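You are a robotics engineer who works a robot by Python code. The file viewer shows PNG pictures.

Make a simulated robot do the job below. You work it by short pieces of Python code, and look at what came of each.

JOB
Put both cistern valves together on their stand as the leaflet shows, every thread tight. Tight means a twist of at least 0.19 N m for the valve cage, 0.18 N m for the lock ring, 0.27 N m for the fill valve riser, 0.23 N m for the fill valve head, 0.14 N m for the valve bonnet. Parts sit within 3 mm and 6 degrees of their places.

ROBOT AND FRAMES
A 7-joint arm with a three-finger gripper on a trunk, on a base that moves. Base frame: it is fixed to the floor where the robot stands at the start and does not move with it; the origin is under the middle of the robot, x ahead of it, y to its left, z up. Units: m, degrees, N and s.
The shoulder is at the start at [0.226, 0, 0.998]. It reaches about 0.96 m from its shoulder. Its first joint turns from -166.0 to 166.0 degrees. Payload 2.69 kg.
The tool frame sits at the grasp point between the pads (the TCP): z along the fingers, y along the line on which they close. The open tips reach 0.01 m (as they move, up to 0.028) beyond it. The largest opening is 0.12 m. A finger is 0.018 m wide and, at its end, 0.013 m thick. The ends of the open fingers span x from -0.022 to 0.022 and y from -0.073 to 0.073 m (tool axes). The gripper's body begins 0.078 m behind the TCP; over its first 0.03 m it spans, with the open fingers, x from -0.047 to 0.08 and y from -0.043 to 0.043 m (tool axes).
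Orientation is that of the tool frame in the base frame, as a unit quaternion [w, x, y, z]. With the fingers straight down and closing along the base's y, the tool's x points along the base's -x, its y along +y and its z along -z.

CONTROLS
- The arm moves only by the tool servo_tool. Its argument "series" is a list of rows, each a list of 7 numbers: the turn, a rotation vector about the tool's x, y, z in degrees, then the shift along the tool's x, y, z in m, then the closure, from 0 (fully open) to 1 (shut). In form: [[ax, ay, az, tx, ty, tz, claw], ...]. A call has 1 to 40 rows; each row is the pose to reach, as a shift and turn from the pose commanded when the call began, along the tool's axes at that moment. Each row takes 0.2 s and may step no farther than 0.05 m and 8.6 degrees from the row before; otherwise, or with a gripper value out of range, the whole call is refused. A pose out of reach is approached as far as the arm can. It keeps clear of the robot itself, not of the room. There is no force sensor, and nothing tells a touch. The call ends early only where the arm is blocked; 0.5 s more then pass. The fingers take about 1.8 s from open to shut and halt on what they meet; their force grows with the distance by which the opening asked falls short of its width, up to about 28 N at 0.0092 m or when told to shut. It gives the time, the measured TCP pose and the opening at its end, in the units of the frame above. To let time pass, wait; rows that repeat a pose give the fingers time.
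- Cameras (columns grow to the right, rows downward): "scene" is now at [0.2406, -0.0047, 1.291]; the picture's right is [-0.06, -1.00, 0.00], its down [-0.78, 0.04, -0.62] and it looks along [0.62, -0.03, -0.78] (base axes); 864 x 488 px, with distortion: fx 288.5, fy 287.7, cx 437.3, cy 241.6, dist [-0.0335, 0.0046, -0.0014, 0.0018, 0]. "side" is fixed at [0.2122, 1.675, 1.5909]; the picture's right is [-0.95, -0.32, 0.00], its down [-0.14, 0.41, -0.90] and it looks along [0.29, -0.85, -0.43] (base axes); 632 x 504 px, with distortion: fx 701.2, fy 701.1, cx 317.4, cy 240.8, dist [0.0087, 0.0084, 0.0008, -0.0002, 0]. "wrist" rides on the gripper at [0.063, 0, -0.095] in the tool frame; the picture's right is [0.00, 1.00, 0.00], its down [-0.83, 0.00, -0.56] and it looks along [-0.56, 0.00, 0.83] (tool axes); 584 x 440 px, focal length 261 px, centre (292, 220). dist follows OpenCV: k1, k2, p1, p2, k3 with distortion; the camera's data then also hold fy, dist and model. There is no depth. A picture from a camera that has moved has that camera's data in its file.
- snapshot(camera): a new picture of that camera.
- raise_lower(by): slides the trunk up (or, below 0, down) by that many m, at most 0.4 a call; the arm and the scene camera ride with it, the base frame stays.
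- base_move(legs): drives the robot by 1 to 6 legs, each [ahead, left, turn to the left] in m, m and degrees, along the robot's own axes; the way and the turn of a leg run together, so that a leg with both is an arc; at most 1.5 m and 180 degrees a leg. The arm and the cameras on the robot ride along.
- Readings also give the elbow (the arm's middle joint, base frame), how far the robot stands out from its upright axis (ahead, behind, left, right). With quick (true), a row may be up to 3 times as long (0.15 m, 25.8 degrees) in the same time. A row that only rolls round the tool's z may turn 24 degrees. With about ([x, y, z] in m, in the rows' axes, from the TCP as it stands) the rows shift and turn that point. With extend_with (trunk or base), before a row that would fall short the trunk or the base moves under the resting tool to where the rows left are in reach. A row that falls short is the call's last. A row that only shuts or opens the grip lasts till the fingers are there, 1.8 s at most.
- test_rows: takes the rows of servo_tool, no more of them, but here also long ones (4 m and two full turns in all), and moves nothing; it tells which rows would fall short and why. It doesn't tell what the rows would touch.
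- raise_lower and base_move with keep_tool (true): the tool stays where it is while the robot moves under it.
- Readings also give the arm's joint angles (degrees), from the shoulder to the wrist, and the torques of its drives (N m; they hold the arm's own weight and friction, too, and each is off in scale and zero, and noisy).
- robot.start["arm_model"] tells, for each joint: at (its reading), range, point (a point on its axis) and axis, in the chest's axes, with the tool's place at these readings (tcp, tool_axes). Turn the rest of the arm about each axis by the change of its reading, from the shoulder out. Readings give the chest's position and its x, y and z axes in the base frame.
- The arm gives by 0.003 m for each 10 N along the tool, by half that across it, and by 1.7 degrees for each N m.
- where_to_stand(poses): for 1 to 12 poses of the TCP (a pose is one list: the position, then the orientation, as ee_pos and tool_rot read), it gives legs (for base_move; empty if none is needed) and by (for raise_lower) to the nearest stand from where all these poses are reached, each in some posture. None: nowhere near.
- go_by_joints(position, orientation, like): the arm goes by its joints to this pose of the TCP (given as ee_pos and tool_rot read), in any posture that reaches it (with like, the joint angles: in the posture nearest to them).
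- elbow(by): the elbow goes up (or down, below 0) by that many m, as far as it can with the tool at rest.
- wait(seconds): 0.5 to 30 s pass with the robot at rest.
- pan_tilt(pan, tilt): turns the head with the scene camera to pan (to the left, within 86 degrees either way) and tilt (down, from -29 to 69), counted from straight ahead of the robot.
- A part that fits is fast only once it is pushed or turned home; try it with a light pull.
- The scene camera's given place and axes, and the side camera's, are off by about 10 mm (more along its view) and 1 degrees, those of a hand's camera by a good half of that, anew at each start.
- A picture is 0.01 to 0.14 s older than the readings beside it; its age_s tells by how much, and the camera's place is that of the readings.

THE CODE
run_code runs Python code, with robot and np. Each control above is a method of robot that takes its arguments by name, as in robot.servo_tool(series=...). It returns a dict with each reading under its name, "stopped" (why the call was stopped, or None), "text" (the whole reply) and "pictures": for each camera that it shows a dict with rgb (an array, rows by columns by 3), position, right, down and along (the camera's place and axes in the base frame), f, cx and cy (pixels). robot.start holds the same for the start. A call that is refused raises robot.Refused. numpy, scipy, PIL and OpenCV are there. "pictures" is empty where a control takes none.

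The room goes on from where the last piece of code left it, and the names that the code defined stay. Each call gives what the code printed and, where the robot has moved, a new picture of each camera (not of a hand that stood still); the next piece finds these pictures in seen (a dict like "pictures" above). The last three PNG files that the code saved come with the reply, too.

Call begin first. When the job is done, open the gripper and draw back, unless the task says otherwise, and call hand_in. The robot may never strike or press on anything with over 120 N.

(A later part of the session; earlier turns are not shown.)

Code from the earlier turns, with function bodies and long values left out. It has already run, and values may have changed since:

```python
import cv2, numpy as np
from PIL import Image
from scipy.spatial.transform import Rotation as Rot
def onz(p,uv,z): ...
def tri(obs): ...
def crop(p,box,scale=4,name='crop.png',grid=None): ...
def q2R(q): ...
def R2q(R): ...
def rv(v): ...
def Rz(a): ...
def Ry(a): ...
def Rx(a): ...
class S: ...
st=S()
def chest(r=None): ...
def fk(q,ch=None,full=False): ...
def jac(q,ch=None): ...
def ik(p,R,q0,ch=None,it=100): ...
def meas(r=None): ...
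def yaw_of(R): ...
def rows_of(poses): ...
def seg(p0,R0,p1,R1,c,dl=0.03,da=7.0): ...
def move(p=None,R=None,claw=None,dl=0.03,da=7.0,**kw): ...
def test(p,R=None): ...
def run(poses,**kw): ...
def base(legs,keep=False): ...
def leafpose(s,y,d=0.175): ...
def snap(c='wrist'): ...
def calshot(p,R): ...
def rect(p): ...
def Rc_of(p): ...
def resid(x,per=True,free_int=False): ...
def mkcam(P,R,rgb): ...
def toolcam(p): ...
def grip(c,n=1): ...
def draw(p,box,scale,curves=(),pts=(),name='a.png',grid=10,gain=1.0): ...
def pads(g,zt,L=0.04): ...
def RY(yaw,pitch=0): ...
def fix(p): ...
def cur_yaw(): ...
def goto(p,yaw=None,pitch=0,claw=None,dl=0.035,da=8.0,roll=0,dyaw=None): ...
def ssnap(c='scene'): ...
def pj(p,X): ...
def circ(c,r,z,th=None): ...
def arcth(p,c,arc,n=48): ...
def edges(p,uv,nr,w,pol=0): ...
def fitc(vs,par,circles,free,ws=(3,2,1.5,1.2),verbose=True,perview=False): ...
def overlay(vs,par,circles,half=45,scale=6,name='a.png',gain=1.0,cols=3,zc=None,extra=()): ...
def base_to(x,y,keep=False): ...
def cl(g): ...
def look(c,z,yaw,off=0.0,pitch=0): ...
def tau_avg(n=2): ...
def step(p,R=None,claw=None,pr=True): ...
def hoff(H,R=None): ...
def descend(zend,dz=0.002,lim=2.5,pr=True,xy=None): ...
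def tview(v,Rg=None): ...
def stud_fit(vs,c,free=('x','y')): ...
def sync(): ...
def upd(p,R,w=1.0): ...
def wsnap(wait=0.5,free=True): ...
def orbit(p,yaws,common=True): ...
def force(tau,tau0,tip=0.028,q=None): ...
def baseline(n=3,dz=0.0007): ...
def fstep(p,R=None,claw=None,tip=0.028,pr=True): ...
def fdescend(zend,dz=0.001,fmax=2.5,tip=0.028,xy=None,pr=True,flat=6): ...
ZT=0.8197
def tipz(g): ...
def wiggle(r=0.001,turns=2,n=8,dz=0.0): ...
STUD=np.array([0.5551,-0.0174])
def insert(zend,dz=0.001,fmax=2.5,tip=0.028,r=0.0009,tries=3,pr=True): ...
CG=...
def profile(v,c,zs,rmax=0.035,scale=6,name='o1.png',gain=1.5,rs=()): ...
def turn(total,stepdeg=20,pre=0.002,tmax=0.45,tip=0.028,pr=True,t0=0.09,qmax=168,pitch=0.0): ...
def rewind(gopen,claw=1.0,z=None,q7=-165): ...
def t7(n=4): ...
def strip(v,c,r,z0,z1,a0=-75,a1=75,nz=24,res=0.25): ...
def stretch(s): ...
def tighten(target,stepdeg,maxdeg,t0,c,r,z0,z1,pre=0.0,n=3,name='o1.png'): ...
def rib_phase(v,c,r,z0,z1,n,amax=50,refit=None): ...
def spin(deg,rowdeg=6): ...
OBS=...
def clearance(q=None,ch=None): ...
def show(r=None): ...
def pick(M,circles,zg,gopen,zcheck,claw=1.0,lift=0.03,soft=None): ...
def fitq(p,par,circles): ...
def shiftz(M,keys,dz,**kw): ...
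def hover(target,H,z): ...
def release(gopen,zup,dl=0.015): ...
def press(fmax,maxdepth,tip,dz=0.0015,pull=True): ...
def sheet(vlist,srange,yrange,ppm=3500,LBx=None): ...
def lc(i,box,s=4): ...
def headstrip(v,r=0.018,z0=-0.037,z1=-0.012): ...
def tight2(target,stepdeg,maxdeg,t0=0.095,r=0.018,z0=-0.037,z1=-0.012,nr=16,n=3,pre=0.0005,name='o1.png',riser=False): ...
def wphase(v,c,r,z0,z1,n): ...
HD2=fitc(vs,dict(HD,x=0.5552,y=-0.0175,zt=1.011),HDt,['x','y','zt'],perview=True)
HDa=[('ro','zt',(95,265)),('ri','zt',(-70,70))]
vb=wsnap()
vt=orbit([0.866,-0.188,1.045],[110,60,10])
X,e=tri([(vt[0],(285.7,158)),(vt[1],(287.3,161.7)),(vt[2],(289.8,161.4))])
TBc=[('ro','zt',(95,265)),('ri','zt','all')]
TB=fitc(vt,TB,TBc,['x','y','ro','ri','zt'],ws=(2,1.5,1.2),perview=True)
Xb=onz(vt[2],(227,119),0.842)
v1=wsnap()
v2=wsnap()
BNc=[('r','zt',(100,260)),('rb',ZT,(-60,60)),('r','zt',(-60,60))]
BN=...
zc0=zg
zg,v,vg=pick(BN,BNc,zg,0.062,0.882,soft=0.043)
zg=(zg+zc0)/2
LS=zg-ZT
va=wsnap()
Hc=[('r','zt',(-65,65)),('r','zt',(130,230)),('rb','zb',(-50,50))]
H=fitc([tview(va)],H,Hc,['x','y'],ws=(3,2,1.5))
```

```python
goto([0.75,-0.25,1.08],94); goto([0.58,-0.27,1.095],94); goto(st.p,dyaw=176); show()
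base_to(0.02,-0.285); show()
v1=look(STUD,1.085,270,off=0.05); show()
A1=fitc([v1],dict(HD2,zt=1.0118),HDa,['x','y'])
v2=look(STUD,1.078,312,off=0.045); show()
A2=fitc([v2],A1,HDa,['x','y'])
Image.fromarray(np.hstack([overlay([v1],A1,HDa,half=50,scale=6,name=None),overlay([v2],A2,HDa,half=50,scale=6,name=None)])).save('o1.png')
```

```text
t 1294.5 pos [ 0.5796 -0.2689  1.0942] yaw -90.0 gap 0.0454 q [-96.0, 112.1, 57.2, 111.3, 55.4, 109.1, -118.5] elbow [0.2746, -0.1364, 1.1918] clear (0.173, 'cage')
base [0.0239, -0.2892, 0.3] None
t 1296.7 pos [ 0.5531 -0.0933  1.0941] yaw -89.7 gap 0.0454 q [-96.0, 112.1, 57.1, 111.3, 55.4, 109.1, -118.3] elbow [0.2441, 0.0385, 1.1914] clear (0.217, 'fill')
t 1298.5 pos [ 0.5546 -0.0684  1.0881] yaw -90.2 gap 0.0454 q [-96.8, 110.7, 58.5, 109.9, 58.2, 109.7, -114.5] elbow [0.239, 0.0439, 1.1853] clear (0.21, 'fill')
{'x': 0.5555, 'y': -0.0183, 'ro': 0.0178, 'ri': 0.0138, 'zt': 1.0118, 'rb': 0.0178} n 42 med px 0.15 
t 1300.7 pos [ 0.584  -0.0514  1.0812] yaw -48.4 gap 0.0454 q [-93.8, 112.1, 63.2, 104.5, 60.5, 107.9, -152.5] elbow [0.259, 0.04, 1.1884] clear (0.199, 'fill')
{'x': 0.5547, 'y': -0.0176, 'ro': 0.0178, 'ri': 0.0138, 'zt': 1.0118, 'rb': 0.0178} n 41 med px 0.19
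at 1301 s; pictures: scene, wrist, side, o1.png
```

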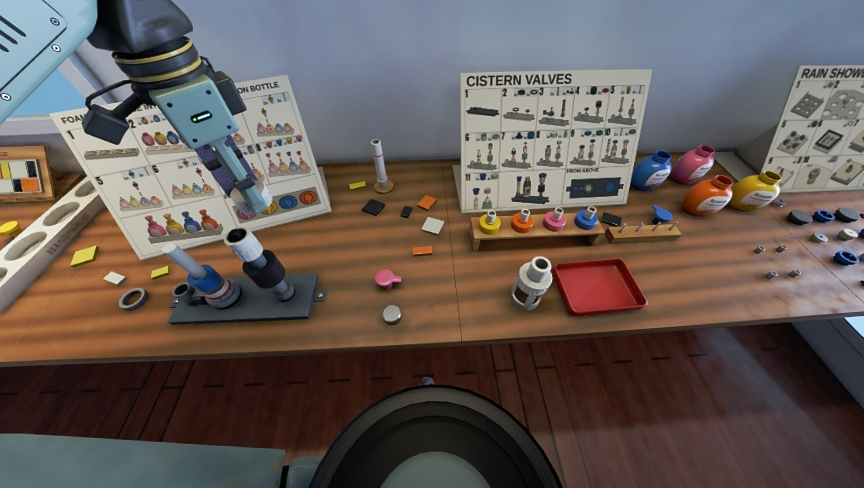

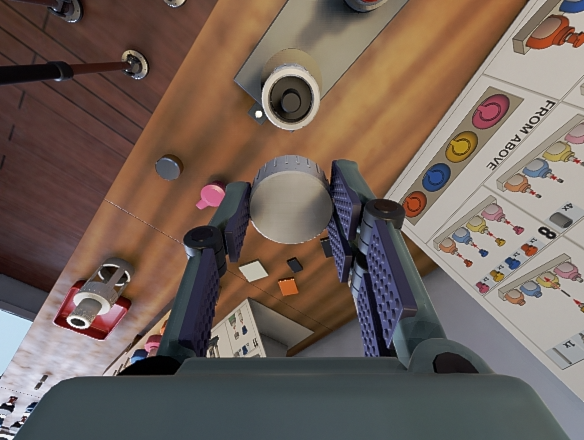

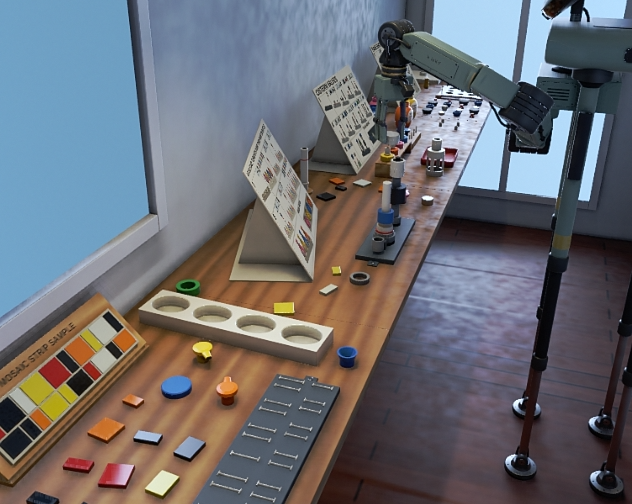

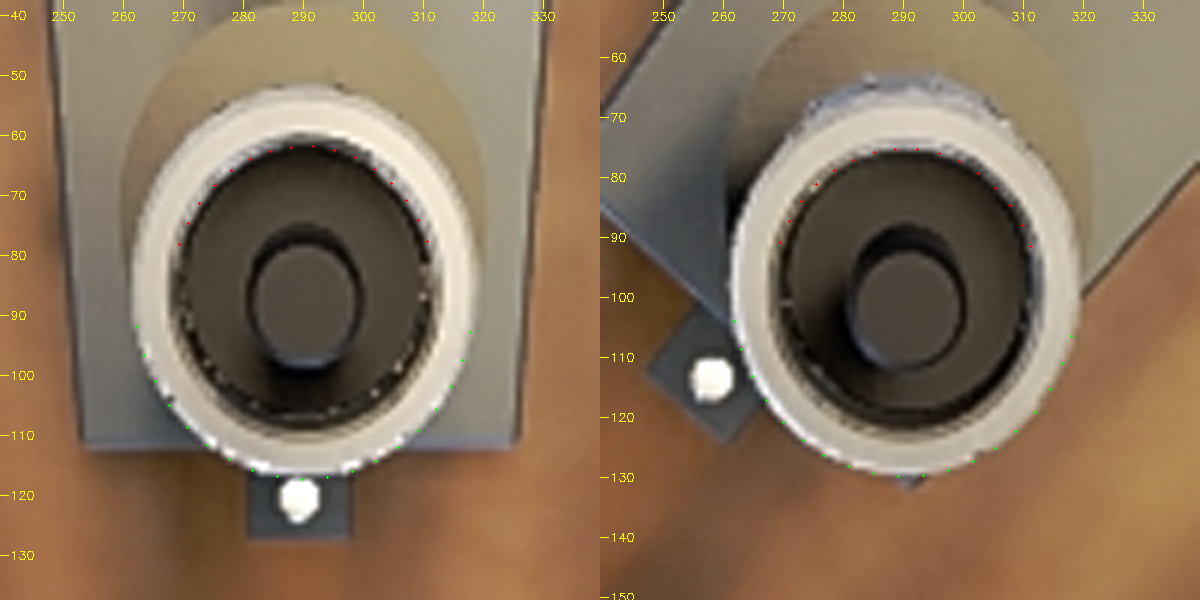

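```python
c=np.array([0.5551,-0.0179])
goto(st.p,322)
v3=hover(c,H,1.0205+LS+0.004); show()
move([st.p[0],st.p[1],1.012+LS+0.004],dl=0.004); baseline()
ok=insert(1.012+LS-0.012,dz=0.001,fmax=3,tip=LS,tries=1); print(ok)
v=wsnap(0,False); overlay([tview(v)],H,Hc,half=70,scale=5,name='o1.png'); None
```

```text
hover: held at [ 0.5553 -0.0201] target [ 0.5551 -0.0179]
t 1303.7 pos [ 0.5562 -0.02    1.0632] yaw -38.2 gap 0.0454 q [-101.1, 111.8, 64.9, 107.3, 60.8, 105.4, -156.9] elbow [0.2148, 0.0414, 1.1863] clear (0.199, 'fill')
cmd [ 0.5552 -0.0183  1.05  ] z 1.0530 d [-0.9 -1.4  3. ] F [ 0.4  0.3 -1.1] rot [ 0.1 -0.  -0.2] gap 0.0454 t7 0.09
cmd [ 0.5552 -0.0183  1.049 ] z 1.0525 d [-0.9 -1.5  3.5] F [-0.2 -0.1  0.6] rot [ 0.1 -0.  -0.2] gap 0.0454 t7 0.09
cmd [ 0.5552 -0.0183  1.048 ] z 1.0520 d [-0.2  0.5  4. ] F [-0.2 -0.2  0.3] rot [ 0.1 -0.  -0.2] gap 0.0454 t7 0.08
cmd [ 0.5552 -0.0183  1.047 ] z 1.0502 d [ 0.1 -1.3  3.2] F [-0.2  0.1  0.4] rot [ 0.1 -0.  -0.2] gap 0.0454 t7 0.06
cmd [ 0.5552 -0.0183  1.046 ] z 1.0490 d [-1.3  0.4  3. ] F [-0.1  0.  -0. ] rot [ 0.1 -0.  -0.2] gap 0.0454 t7 0.08
cmd [ 0.5552 -0.0183  1.045 ] z 1.0478 d [-0.6  0.3  2.8] F [ 0.   0.1 -0.1] rot [ 0.1 -0.  -0.2] gap 0.0454 t7 0.12
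cmd [ 0.5552 -0.0183  1.044 ] z 1.0478 d [-0.6  0.3  3.8] F [ 0.1  0.3 -0.4] rot [ 0.1 -0.  -0.2] gap 0.0454 t7 0.09
cmd [ 0.5552 -0.0183  1.043 ] z 1.0457 d [-1.1  0.9  2.7] F [-0.7  2.3  0.6] rot [ 0.1 -0.  -0.2] gap 0.0454 t7 0.05
cmd [ 0.5552 -0.0183  1.042 ] z 1.0442 d [-1.1  1.8  2.2] F [0.2 4.5 0.7] rot [ 0.2 -0.1 -0.2] gap 0.0454 t7 0.13
cmd [ 0.5552 -0.0183  1.041 ] z 1.0442 d [-1.1  1.8  3.2] F [-0.   3.7  3.1] rot [ 0.2 -0.1 -0.2] gap 0.0454 t7 0.13
force stop at z 1.0442 [-0.   3.7  3.1]
after wiggle: z 1.0442 d [-1.1  1.8  3.2] F [0.2 4.2 1.9]
cmd [ 0.5552 -0.0183  1.04  ] z 1.0442 d [-1.1  1.8  4.2] F [-0.   4.3  2.2] rot [ 0.2 -0.1 -0.2] gap 0.0454 t7 0.11
cmd [ 0.5552 -0.0183  1.039 ] z 1.0442 d [-1.   1.8  5.2] F [-2.4  3.8  6.5] rot [ 0.2 -0.1 -0.2] gap 0.0454 t7 0.12
force stop at z 1.0442 [-2.4  3.8  6.5]
False
at 1317 s; pictures: scene, wrist, side, o1.png
```

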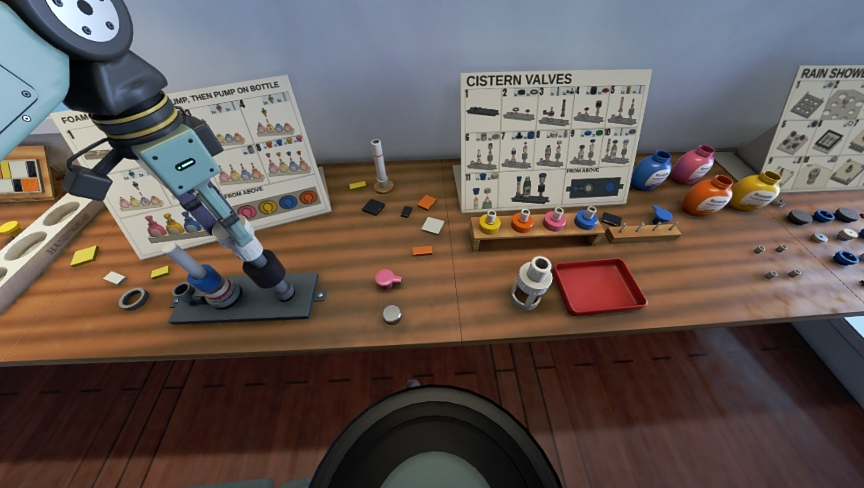

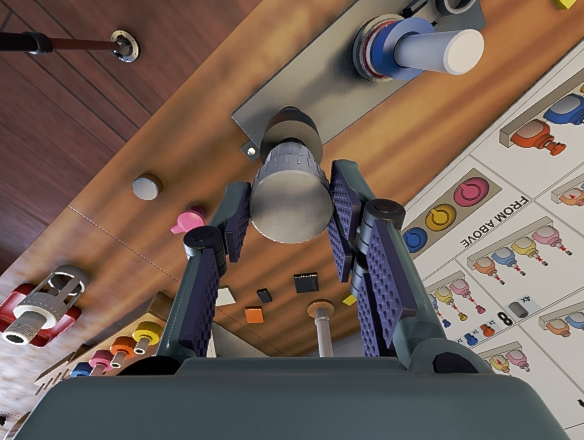

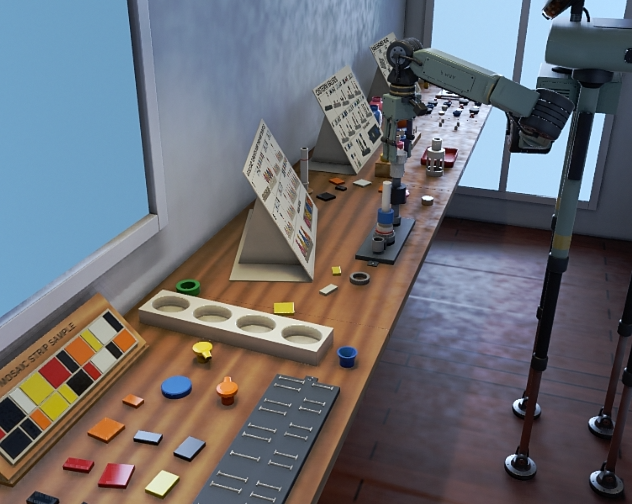

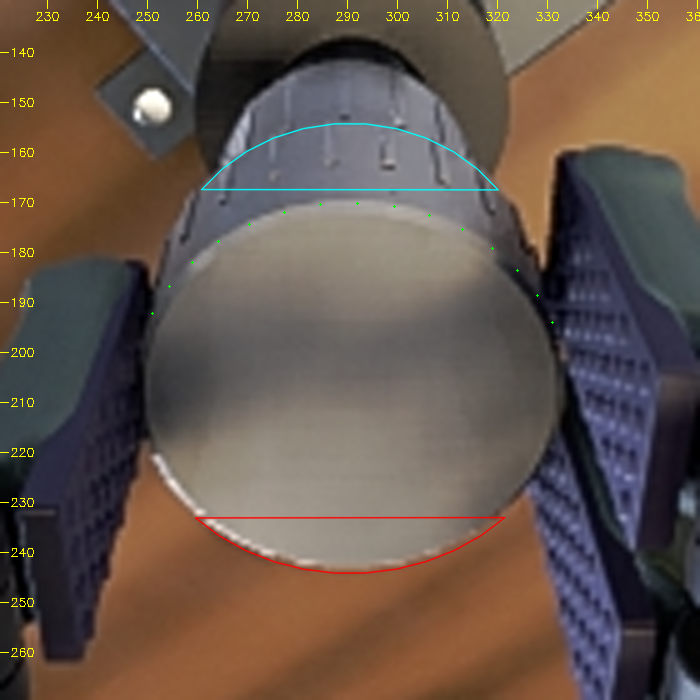

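```python
st.p=st.p+np.array([-0.0005,-0.0003,0.003]); st.last=st.p.copy()
move(st.p+[-0.0002,0.0015,0]); print(force(st.r['joint torques'],st.tau0,LS).round(1))
r=turn(320,stepdeg=20,pre=0.0018,tmax=0.2,tip=LS,t0=0.095,pitch=0.002); print(r); show()
```

```text
[-0.1  2.1  4.8]
turned 20 q7 -137.3 z 1.0441 d [-0.3  0.9  1.8] F [-0.   0.9  2.9] rot [ 0.  -0.2 -0.2] T 0.05 gap 0.0454
turned 40 q7 -118.4 z 1.0440 d [-0.2  1.1  1.8] F [0.2 2.1 2.9] rot [ 0.  -0.2  0.1] T 0.02 gap 0.0454
turned 60 q7 -98.2 z 1.0439 d [0.  1.1 1.8] F [0.  4.2 3.2] rot [ 0.2 -0.2 -0. ] T 0.05 gap 0.0454
turned 80 q7 -78.4 z 1.0443 d [-0.8  0.1  2.3] F [0.6 4.5 2.7] rot [ 0.1 -0.2  0.3] T 0.01 gap 0.0454
turned 100 q7 -58.6 z 1.0442 d [-0.6  0.1  2.1] F [2.8 4.  3.3] rot [ 0.1 -0.3  0.3] T 0.05 gap 0.0454
turned 120 q7 -38.4 z 1.0441 d [-0.4  0.   1.9] F [4.  4.4 2.9] rot [ 0.3 -0.3  0.3] T 0.05 gap 0.0454
turned 140 q7 -18.1 z 1.0440 d [1.  0.6 1.9] F [3.8 4.4 2.6] rot [ 0.  -0.2 -0.1] T 0.02 gap 0.0454
turned 160 q7 1.7 z 1.0439 d [1.1 0.5 1.9] F [3.3 4.3 1.9] rot [-0.1 -0.2  0.2] T 0.05 gap 0.0454
turned 180 q7 21.9 z 1.0438 d [1.  0.3 1.8] F [2.7 0.8 0.6] rot [ 0.  -0.3  0.1] T 0.08 gap 0.0454
turned 200 q7 41.9 z 1.0436 d [1.  0.1 1.7] F [2.5 1.2 2.3] rot [-0.1 -0.1  0. ] T 0.04 gap 0.0454
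turned 220 q7 61.7 z 1.0443 d [ 1.4 -1.2  2.6] F [3.3 2.2 2.6] rot [ 0.2 -0.1  0.2] T 0.05 gap 0.0454
turned 240 q7 82.0 z 1.0442 d [ 1.3 -1.2  2.2] F [ 2.7 -0.9  1.8] rot [-0.  -0.2 -0.1] T 0.01 gap 0.0454
turned 260 q7 101.9 z 1.0441 d [ 1.  -1.2  2. ] F [ 2.8 -1.6  0.8] rot [ 0.1 -0.2  0. ] T 0.05 gap 0.0454
turned 280 q7 121.9 z 1.0425 d [ 1.1 -0.1  0.4] F [ 2.9 -1.3  0.6] rot [ 0.   0.  -0.2] T 0.05 gap 0.0454
turned 300 q7 142.4 z 1.0423 d [0.9 0.  1. ] F [ 1.4 -1.3  2.8] rot [ 0.  -0.1 -0.3] T 0.05 gap 0.0454
turned 320 q7 160.5 z 1.0422 d [0.8 0.1 1.4] F [3.9 0.7 4.1] rot [ 0.1 -0.2 -0.1] T 0.05 gap 0.0454
(320, 0.04500000000000001)
t 1327.1 pos [ 0.5553 -0.017   1.0422] yaw 1.9 gap 0.0454 q [-99.6, 105.6, 63.5, 109.4, 65.4, 108.2, 160.5] elbow [0.223, 0.0526, 1.149] clear (0.176, 'fill')
at 1327 s; pictures: scene, wrist, side
```

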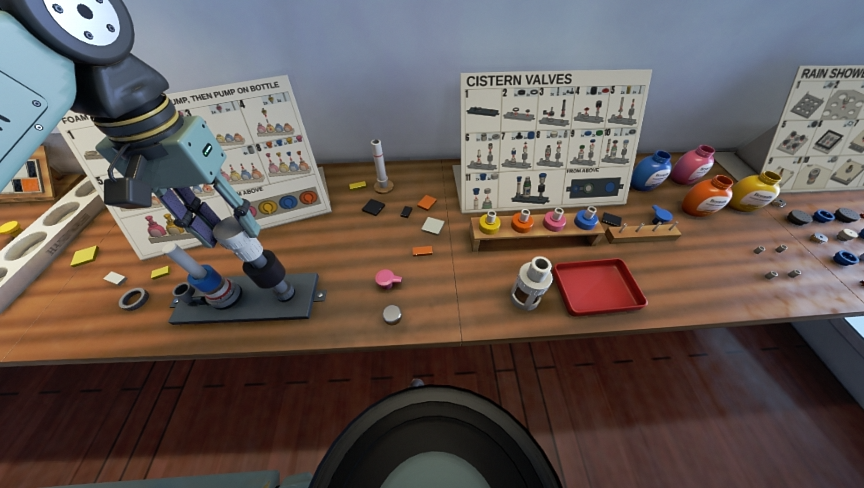

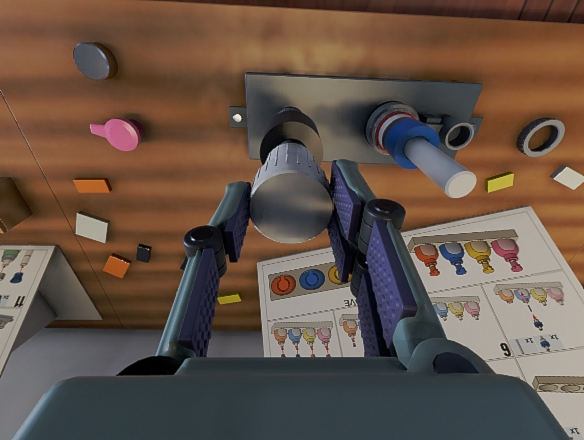

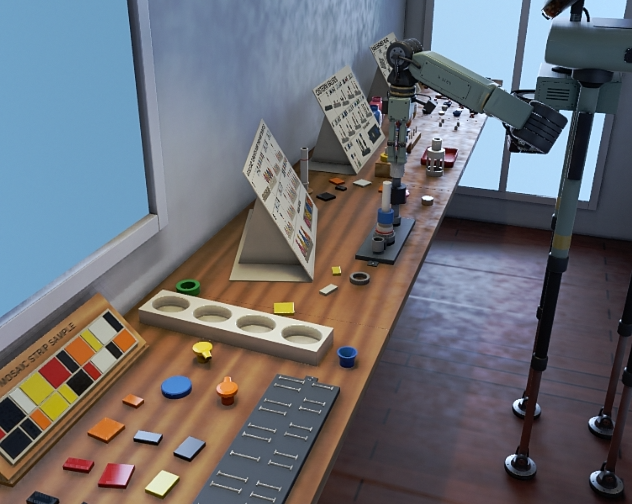

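```python
move(st.p+[0.0007,0.0005,0])
total=320
for k in range(5):
    t0=rewind(0.066); print('t0',t0,'gap',st.r['finger_gap'])
    d,T=turn(330,stepdeg=20,pre=0.0008,tmax=0.14,tip=LS,t0=0.095,pitch=0.002,pr=False); total+=d
    print('stroke',k,'turned',d,'T %.2f'%T,'z',st.r['ee_pos'][2],'F',force(st.r['joint torques'],st.tau0,LS).round(1),'total',total)
    if T>0.14: break
show()
```

```text
t0 0.095 gap 0.0453
stroke 0 turned 330 T 0.05 z 1.041 F [ 0.4 -3.6 -0.2] total 650
t0 0.1 gap 0.0451
stroke 1 turned 330 T 0.01 z 1.0407 F [-2.7 -1.6 -2.1] total 980
t0 0.12000000000000001 gap 0.045
stroke 2 turned 100 T 0.20 z 1.0411 F [ 0.5 -0.3  2.6] total 1080
t 1377.8 pos [ 0.5555 -0.0182  1.0411] yaw -132.1 gap 0.045 q [-101.0, 108.8, 65.8, 109.3, 63.5, 105.0, -63.9] elbow [0.2149, 0.0461, 1.1685] clear (0.179, 'fill')
at 1378 s; pictures: scene, wrist, side
```

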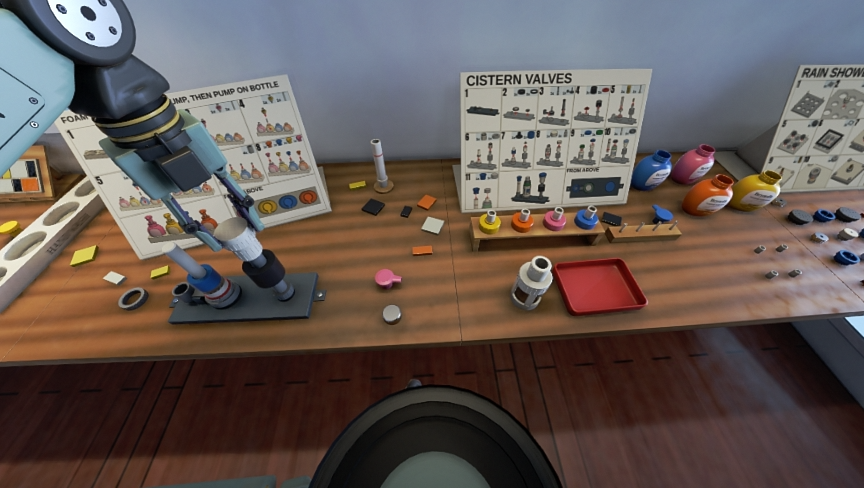

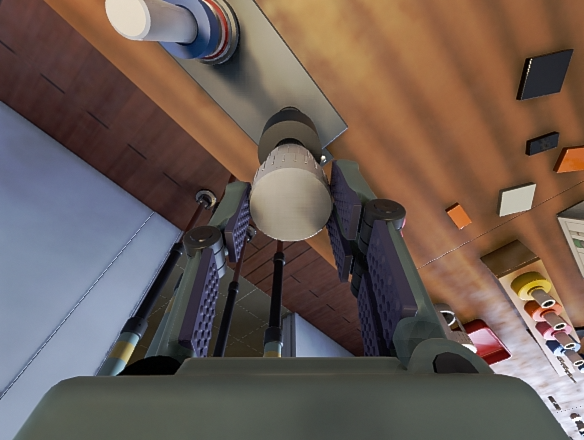

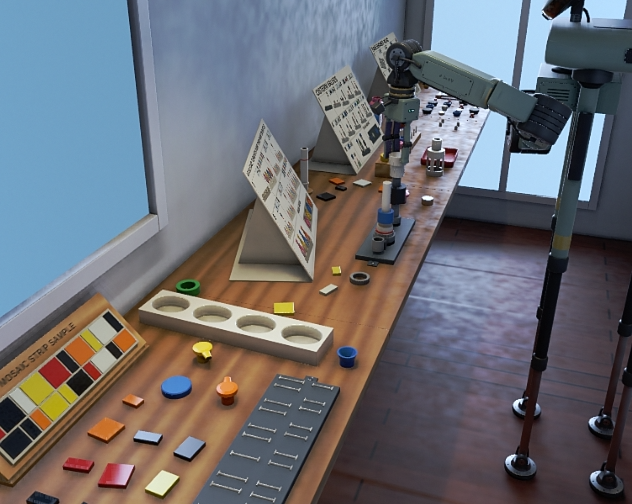

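```python
v=wsnap(0,False); Hn=fitc([tview(v)],dict(H,zt=-0.0145),[('r','zt',(-65,65)),('r','zt',(130,230))],['x','y','zt'],ws=(3,2,1.5))
zb=Hn['zt']-0.0235
h,tv3=tight2(0.36,5,60,r=0.0228,z0=zb+0.001,z1=zb+0.012,nr=20,n=1,pre=0.0005)
for v in tv3: print('head %.1f (%.1f)'%rib_phase(v,STUD,0.018,0.972,0.99,16),end='; ')
```

```text
{'x': -0.0009, 'y': 0.0, 'r': 0.0228, 'zt': -0.0137, 'rb': 0.0223, 'zb': np.float64(-0.035)} n 32 med px 0.11 
turned 5 q7 -59.8 z 1.0402 T first 0.48 avg 0.485 twist 1.29 gap 0.045 in-hand phase 3.5 (0.1) 
head 3.2 (0.4); head 6.4 (0.6);
at 1379 s; pictures: scene, wrist, side, o1.png
```

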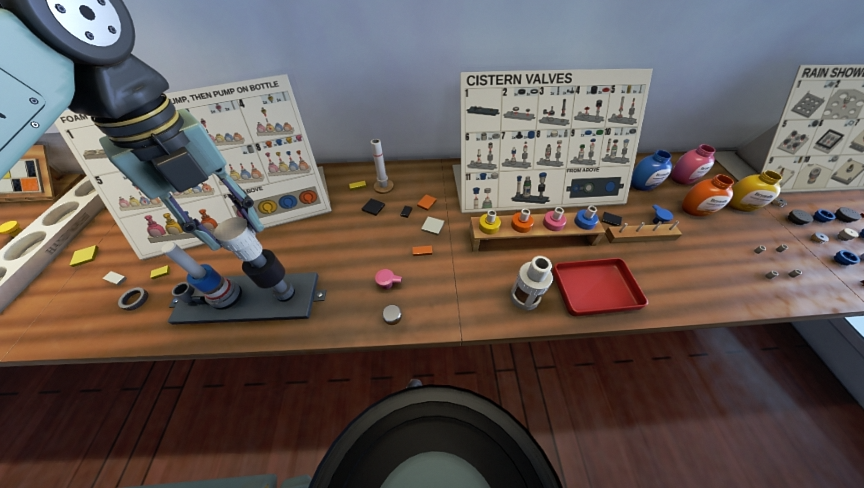

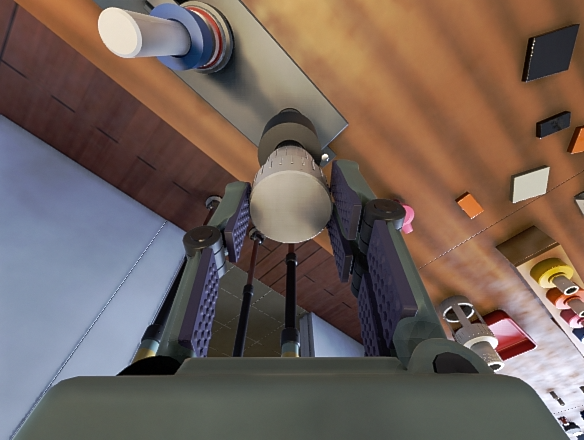

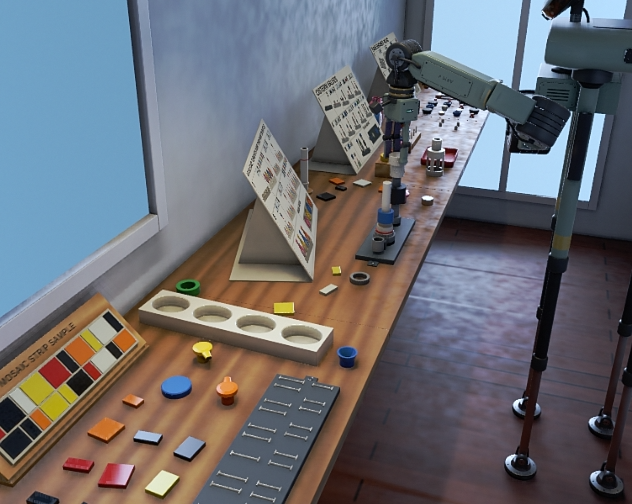

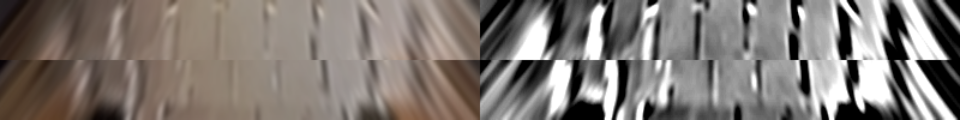

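```python
for k in range(4):
    st.r=robot.wait(seconds=0.5); m=meas(); print('T %.2f'%(st.r['joint torques'][6]-0.095),'twist %.2f'%np.degrees(Rot.from_matrix(m[1]@st.R.T).as_rotvec())[2],force(st.r['joint torques'],st.tau0,LS).round(1),(m[0]-st.p).round(4))
zc=st.r['ee_pos'][2]; run([(np.r_[st.p[:2],zc],st.R,st.claw)]); grip(cl(0.066)); v=wsnap()
print('T',t7(3)-0.095)
Image.fromarray(np.hstack([crop(x,(230,100,350,260),4,None,10) for x in tv3+[v]])).save('o2.png')
```

```text
T 0.44 twist 0.93 [ 3.3 -0.2 -0.5] [ 0.0009  0.0014 -0.0004]
T 0.39 twist 0.78 [ 3.2  0.  -0.5] [ 0.0009  0.0014 -0.0004]
T 0.29 twist 0.67 [ 3.2 -0.  -0.4] [ 0.0009  0.0014 -0.0004]
T 0.27 twist 0.52 [ 3.  -0.1 -0.9] [ 0.0009  0.0014 -0.0004]
T 0.0016666666666666635
at 1383 s; pictures: scene, wrist, side, o2.png
```

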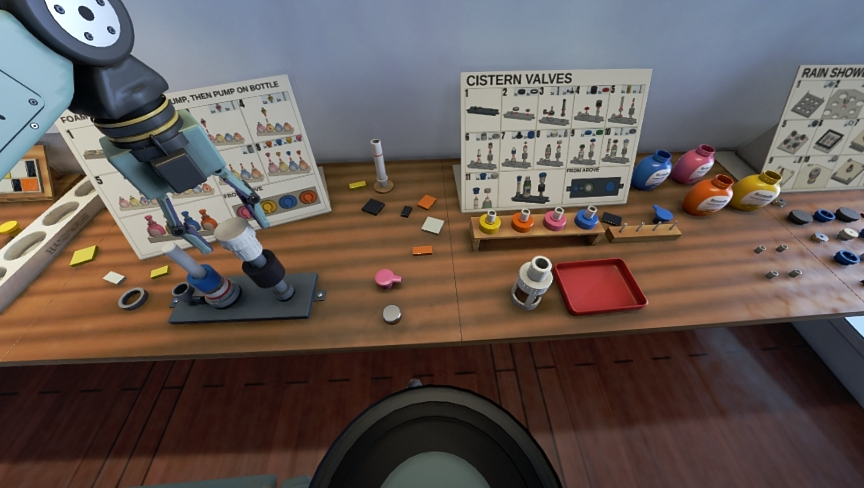

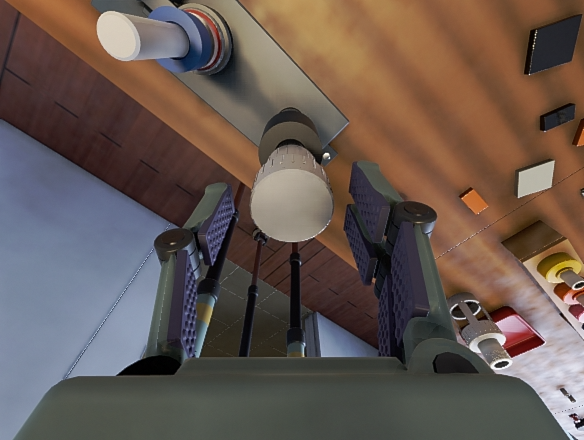

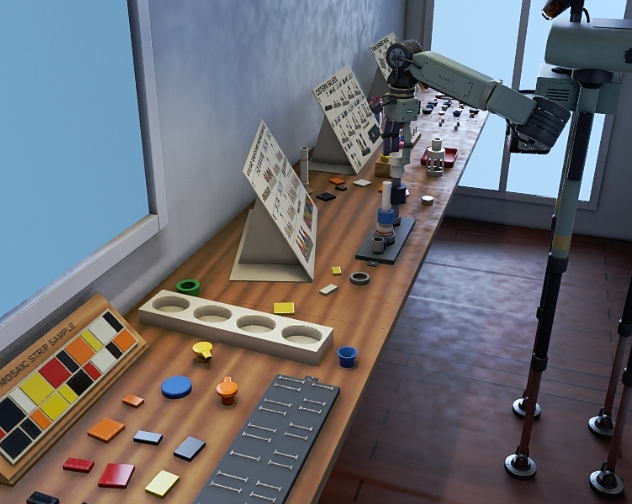

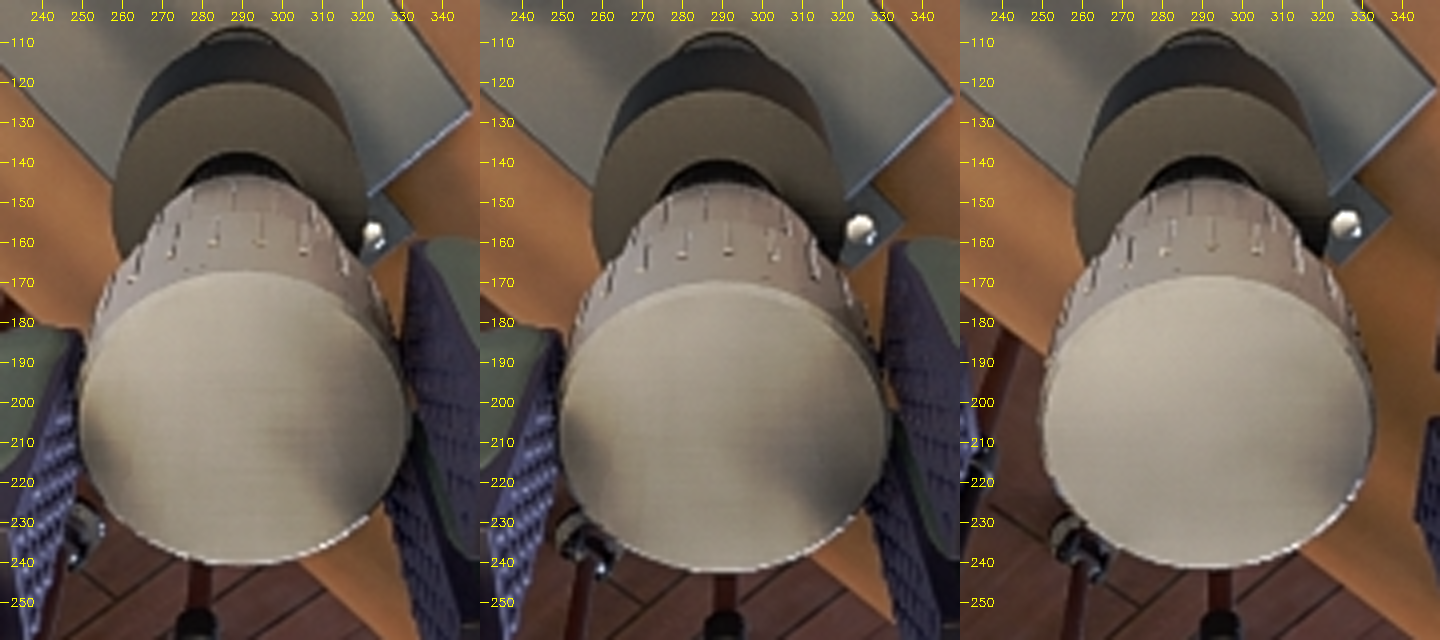

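```python
move([st.p[0],st.p[1],1.095],dl=0.015); OBS['fill']=(STUD,0.03,1.028)
goto([0.555,-0.0175,1.09],180); v1=wsnap(); goto(st.p,90); v2=wsnap()
BN2=fitc([v1,v2],dict(BN,x=0.5552,y=-0.0177,zt=1.0265),[('r','zt',(100,260)),('r','zt',(-60,60))],['x','y','zt'],perview=True)
overlay([v1,v2],BN2,[('r','zt','all')],half=50,scale=5,name='o2.png')
goto([0.53,-0.2,1.095],0,claw=cl(0.08)); base_to(0.0,-0.58); show()
print(CG)
goto([0.529,-0.4805,1.05],0); 
vs=orbit([0.529,-0.4805,0.995],[0,70,140]); show()
Image.fromarray(np.hstack([crop(v,(230,85,350,225),4,None,10) for v in vs])).save('o1.png')
```

```text
{'x': 0.5551, 'y': -0.0164, 'r': 0.0228, 'zt': 1.0238, 'rb': 0.0223} n 73 med px 0.20 [[-0.2, -0.2, 0.1], [0.2, 0.2, -0.1]]
base [-0.0056, -0.5876, -0.8] None
t 1395.8 pos [ 0.5051 -0.4954  1.0941] yaw -0.5 gap 0.0794 q [-86.6, 111.0, 49.8, 121.2, 49.0, 109.1, 130.5] elbow [0.2719, -0.2572, 1.1881] clear (0.224, 'cage')
{'x': 0.5291027010550711, 'y': -0.48051908892548, 'zt': 0.9362106718020746, 'ro': 0.015514461183884111, 'ri': 0.010537564769575885}
t 1403.0 pos [ 0.5299 -0.4798  0.9969] yaw 139.9 gap 0.0794 q [-91.4, 112.3, 65.2, 128.1, 57.2, 94.0, -3.2] elbow [0.251, -0.2565, 1.1865] clear (0.228, 'cage')
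at 1403 s; pictures: scene, wrist, side, o2.png, o1.png
```

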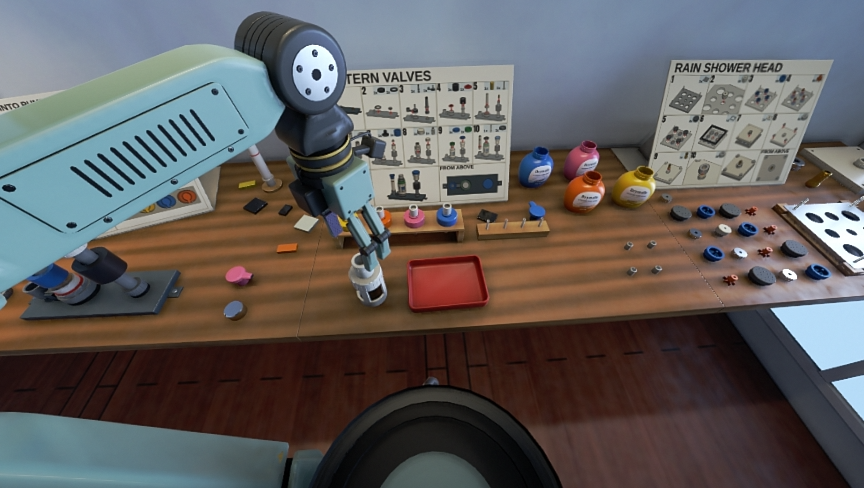

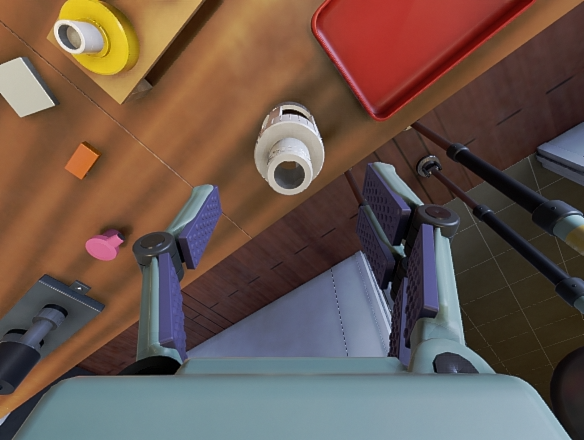

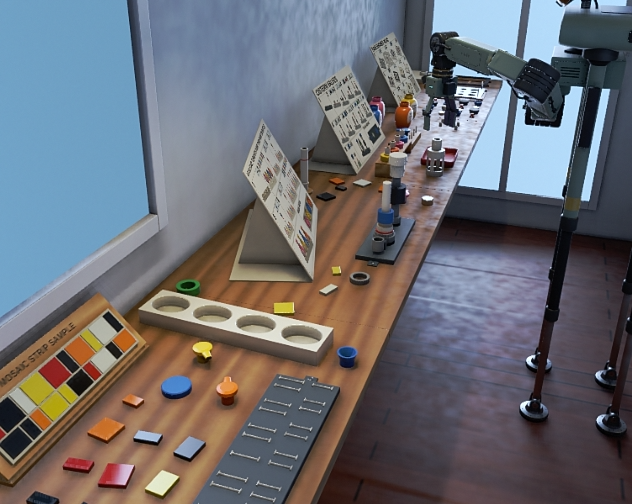

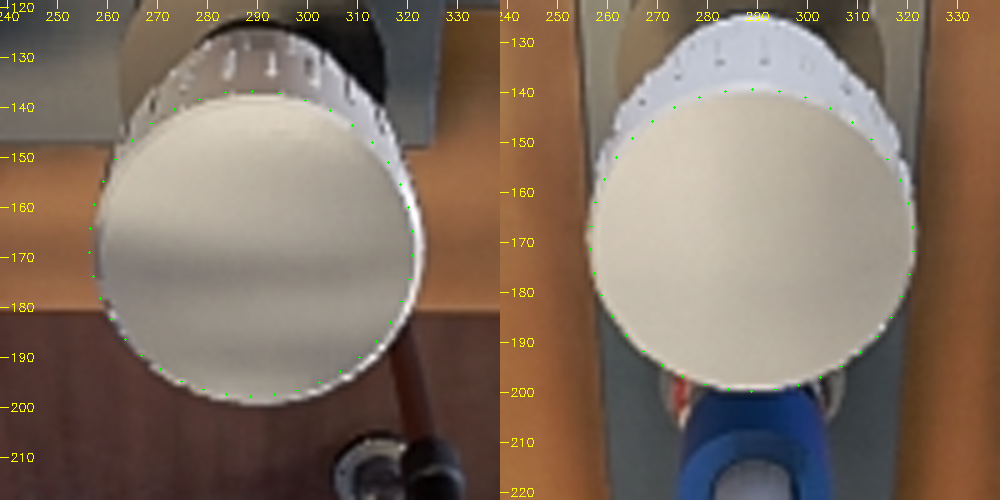

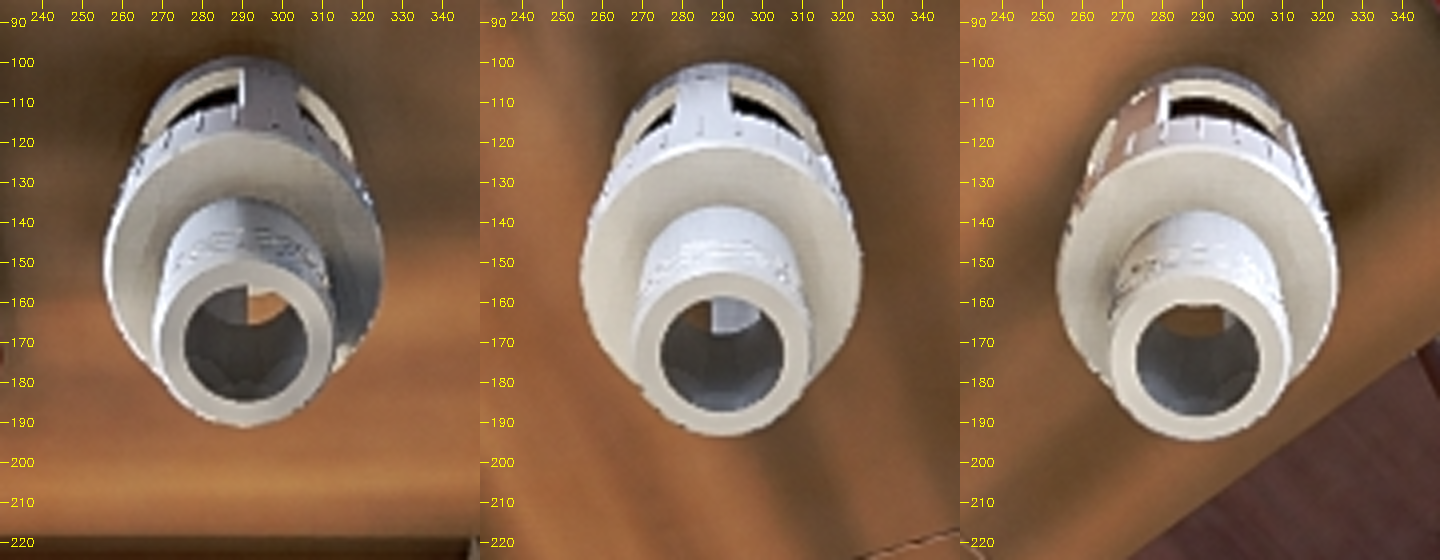

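```python
CG=dict(CG,rb=0.0285,zb=0.903,ri=0.0107)
CGc=[('ro','zt',(110,250)),('ri','zt','all'),('rb','zb',(-125,125)),('rb',ZT,(-45,45))]
CG=fitc(vs,CG,CGc,['x','y','zt','ro','ri','rb','zb'],ws=(3,2,1.5,1.2),perview=True)
overlay(vs,CG,CGc,half=60,scale=4,name='o1.png')
v=look((CG['x'],CG['y']),0.985,0,off=-0.04); show()
def unroll(v,c,r,z0,z1,amax=70,ppm=5000):
    d=v['position'][:2]-np.array(c); a0=np.arctan2(d[1],d[0])
    a=a0+np.arange(-np.radians(amax),np.radians(amax),1/ppm/r); z=np.arange(z1,z0,-1/ppm)
    A,Z=np.meshgrid(a,z); X=np.stack([c[0]+r*np.cos(A),c[1]+r*np.sin(A),Z],-1)
    uv=pj(v,X.reshape(-1,3)).reshape(*A.shape,2).astype(np.float32)
    im=cv2.remap(v['rgb'],uv[...,0],uv[...,1],cv2.INTER_CUBIC)
    for zz in np.arange(np.ceil(z0*100)/100,z1,0.01):
        Y=int((z1-zz)*ppm); cv2.line(im,(0,Y),(12,Y),(255,255,0),1); cv2.putText(im,'%.2f'%zz,(14,Y+4),0,0.4,(255,255,0),1)
    return im
Image.fromarray(np.hstack([unroll(v,(CG['x'],CG['y']),CG['rb'],0.81,0.945),unroll(v,(CG['x'],CG['y']),CG['ro'],0.81,0.945)])).save('o2.png')
```

```text
{'x': 0.5292, 'y': -0.48, 'zt': 0.9374, 'ro': 0.0154, 'ri': 0.0106, 'rb': 0.028, 'zb': 0.9021} n 296 med px 0.12 [[-0.7, 0.0, -0.3], [0.3, -0.3, -0.0], [-0.0, 0.6, 0.3]]
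t 1407.5 pos [ 0.4883 -0.4797  0.9846] yaw 0.1 gap 0.0794 q [-94.4, 104.4, 60.5, 135.4, 58.7, 98.9, 132.1] elbow [0.2259, -0.2383, 1.1449] clear (0.223, 'cage')
at 1407 s; pictures: scene, wrist, side, o1.png, o2.png
```

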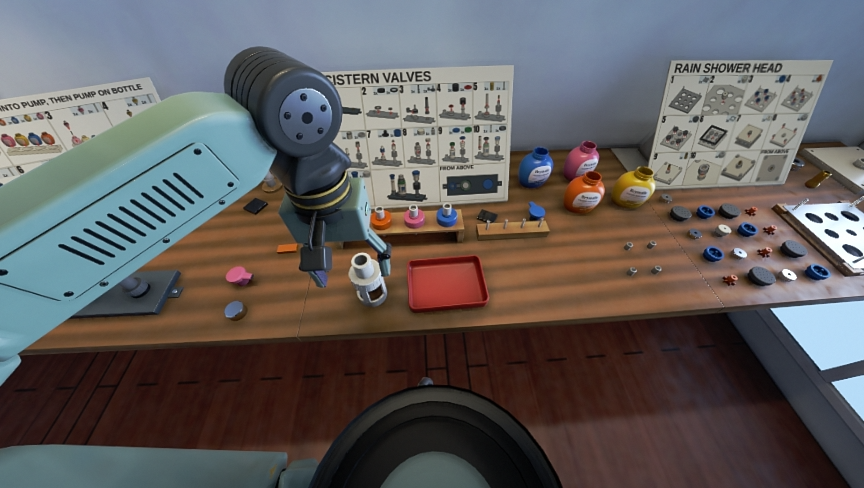

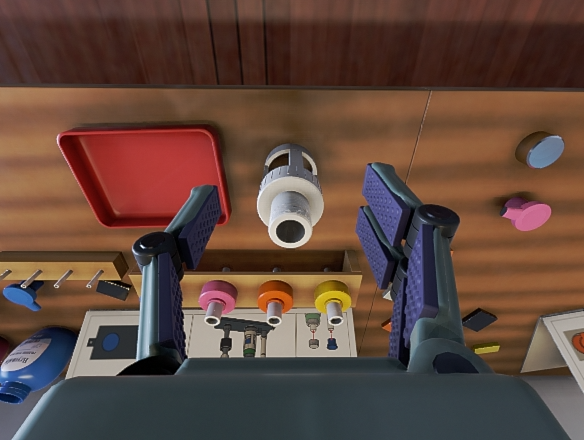

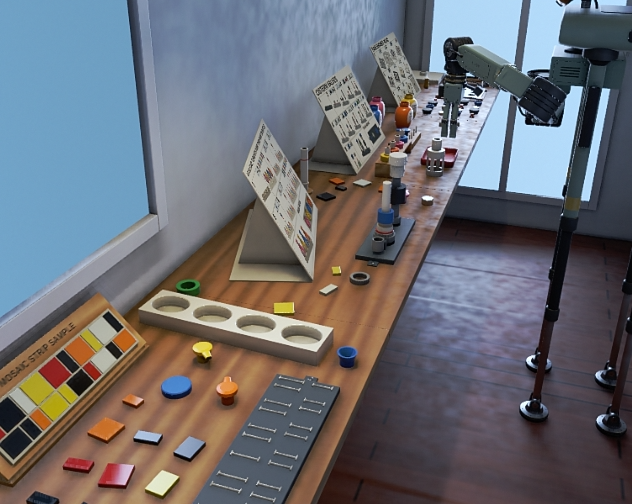

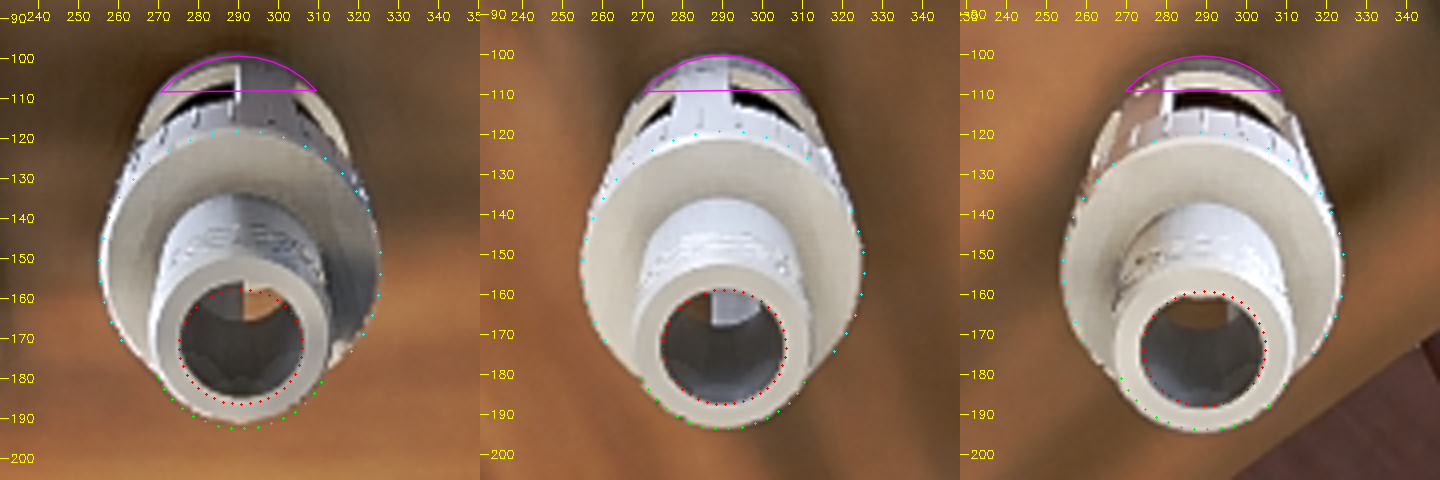

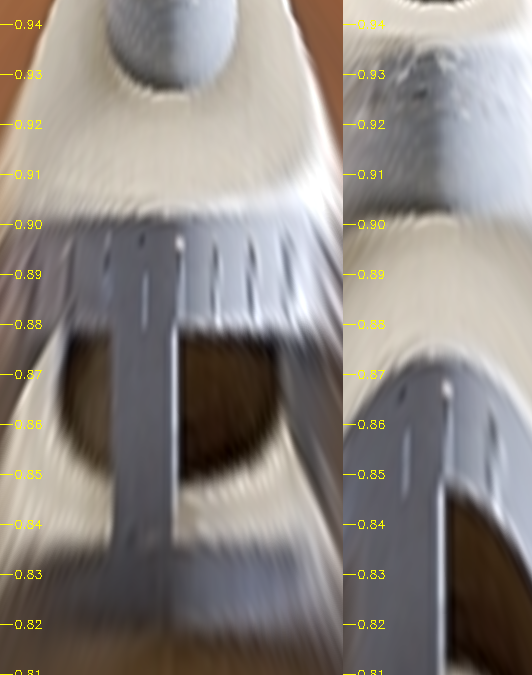

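```python
goto([CG['x'],CG['y'],0.985],0)
CGp=[('ro','zt',(110,250)),('ri','zt','all'),('rb','zb',(-60,60))]
zg=0.8835+tipz(0.056); zc0=zg
zg,v,vg=pick(CG,CGp,zg,0.074,0.945,soft=0.053)
zg=(zg+zc0)/2; LS=zg-ZT; va=wsnap(); print('LS',LS); show()
H=dict(CG,x=0,y=0,zt=CG['zt']-zg,zb=CG['zb']-zg,z0=-LS)
Hc=[('ro','zt',(110,250)),('ri','zt','all'),('rb','zb',(-60,60))]
Hg=fitc([tview(vg)],H,Hc,['x','y'],ws=(3,2,1.5))
H=fitc([tview(va)],H,Hc,['x','y'],ws=(3,2,1.5))
Hb=fitc([tview(va)],H,[('rb','z0',(-45,45))],['x','y'],ws=(2,1.5))
Image.fromarray(np.hstack([overlay([tview(x)],H,Hc+[('rb','z0',(-45,45))],half=90,scale=4,name=None,zc=-0.02) for x in (vg,va)])).save('o1.png')
```

```text
check offset mm [-0.1 -0. ] edge score 0.96 gap 0.0743
at grip height: part - tcp mm [-0.9 -0.7] edge score 0.88
gripped at z 0.9124 gap 0.0543
LS 0.09230383643198081
t 1416.5 pos [ 0.5285 -0.4804  0.9407] yaw 0.1 gap 0.0543 q [-89.2, 103.3, 70.3, 133.1, 66.9, 94.6, 132.2] elbow [0.2599, -0.2345, 1.1336] clear (0.179, 'cage')
{'x': -0.0003, 'y': -0.0001, 'zt': np.float64(0.0254), 'ro': 0.0154, 'ri': 0.0106, 'rb': 0.028, 'zb': np.float64(-0.0099), 'z0': np.float64(-0.0923)} n 82 med px 0.18 
{'x': -0.0003, 'y': -0.0002, 'zt': np.float64(0.0254), 'ro': 0.0154, 'ri': 0.0106, 'rb': 0.028, 'zb': np.float64(-0.0099), 'z0': np.float64(-0.0923)} n 81 med px 0.16 
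{'x': 0.0, 'y': -0.0002, 'zt': np.float64(0.0254), 'ro': 0.0154, 'ri': 0.0106, 'rb': 0.028, 'zb': np.float64(-0.0099), 'z0': np.float64(-0.0923)} n 13 med px 0.02
at 1417 s; pictures: scene, wrist, side, o1.png
```

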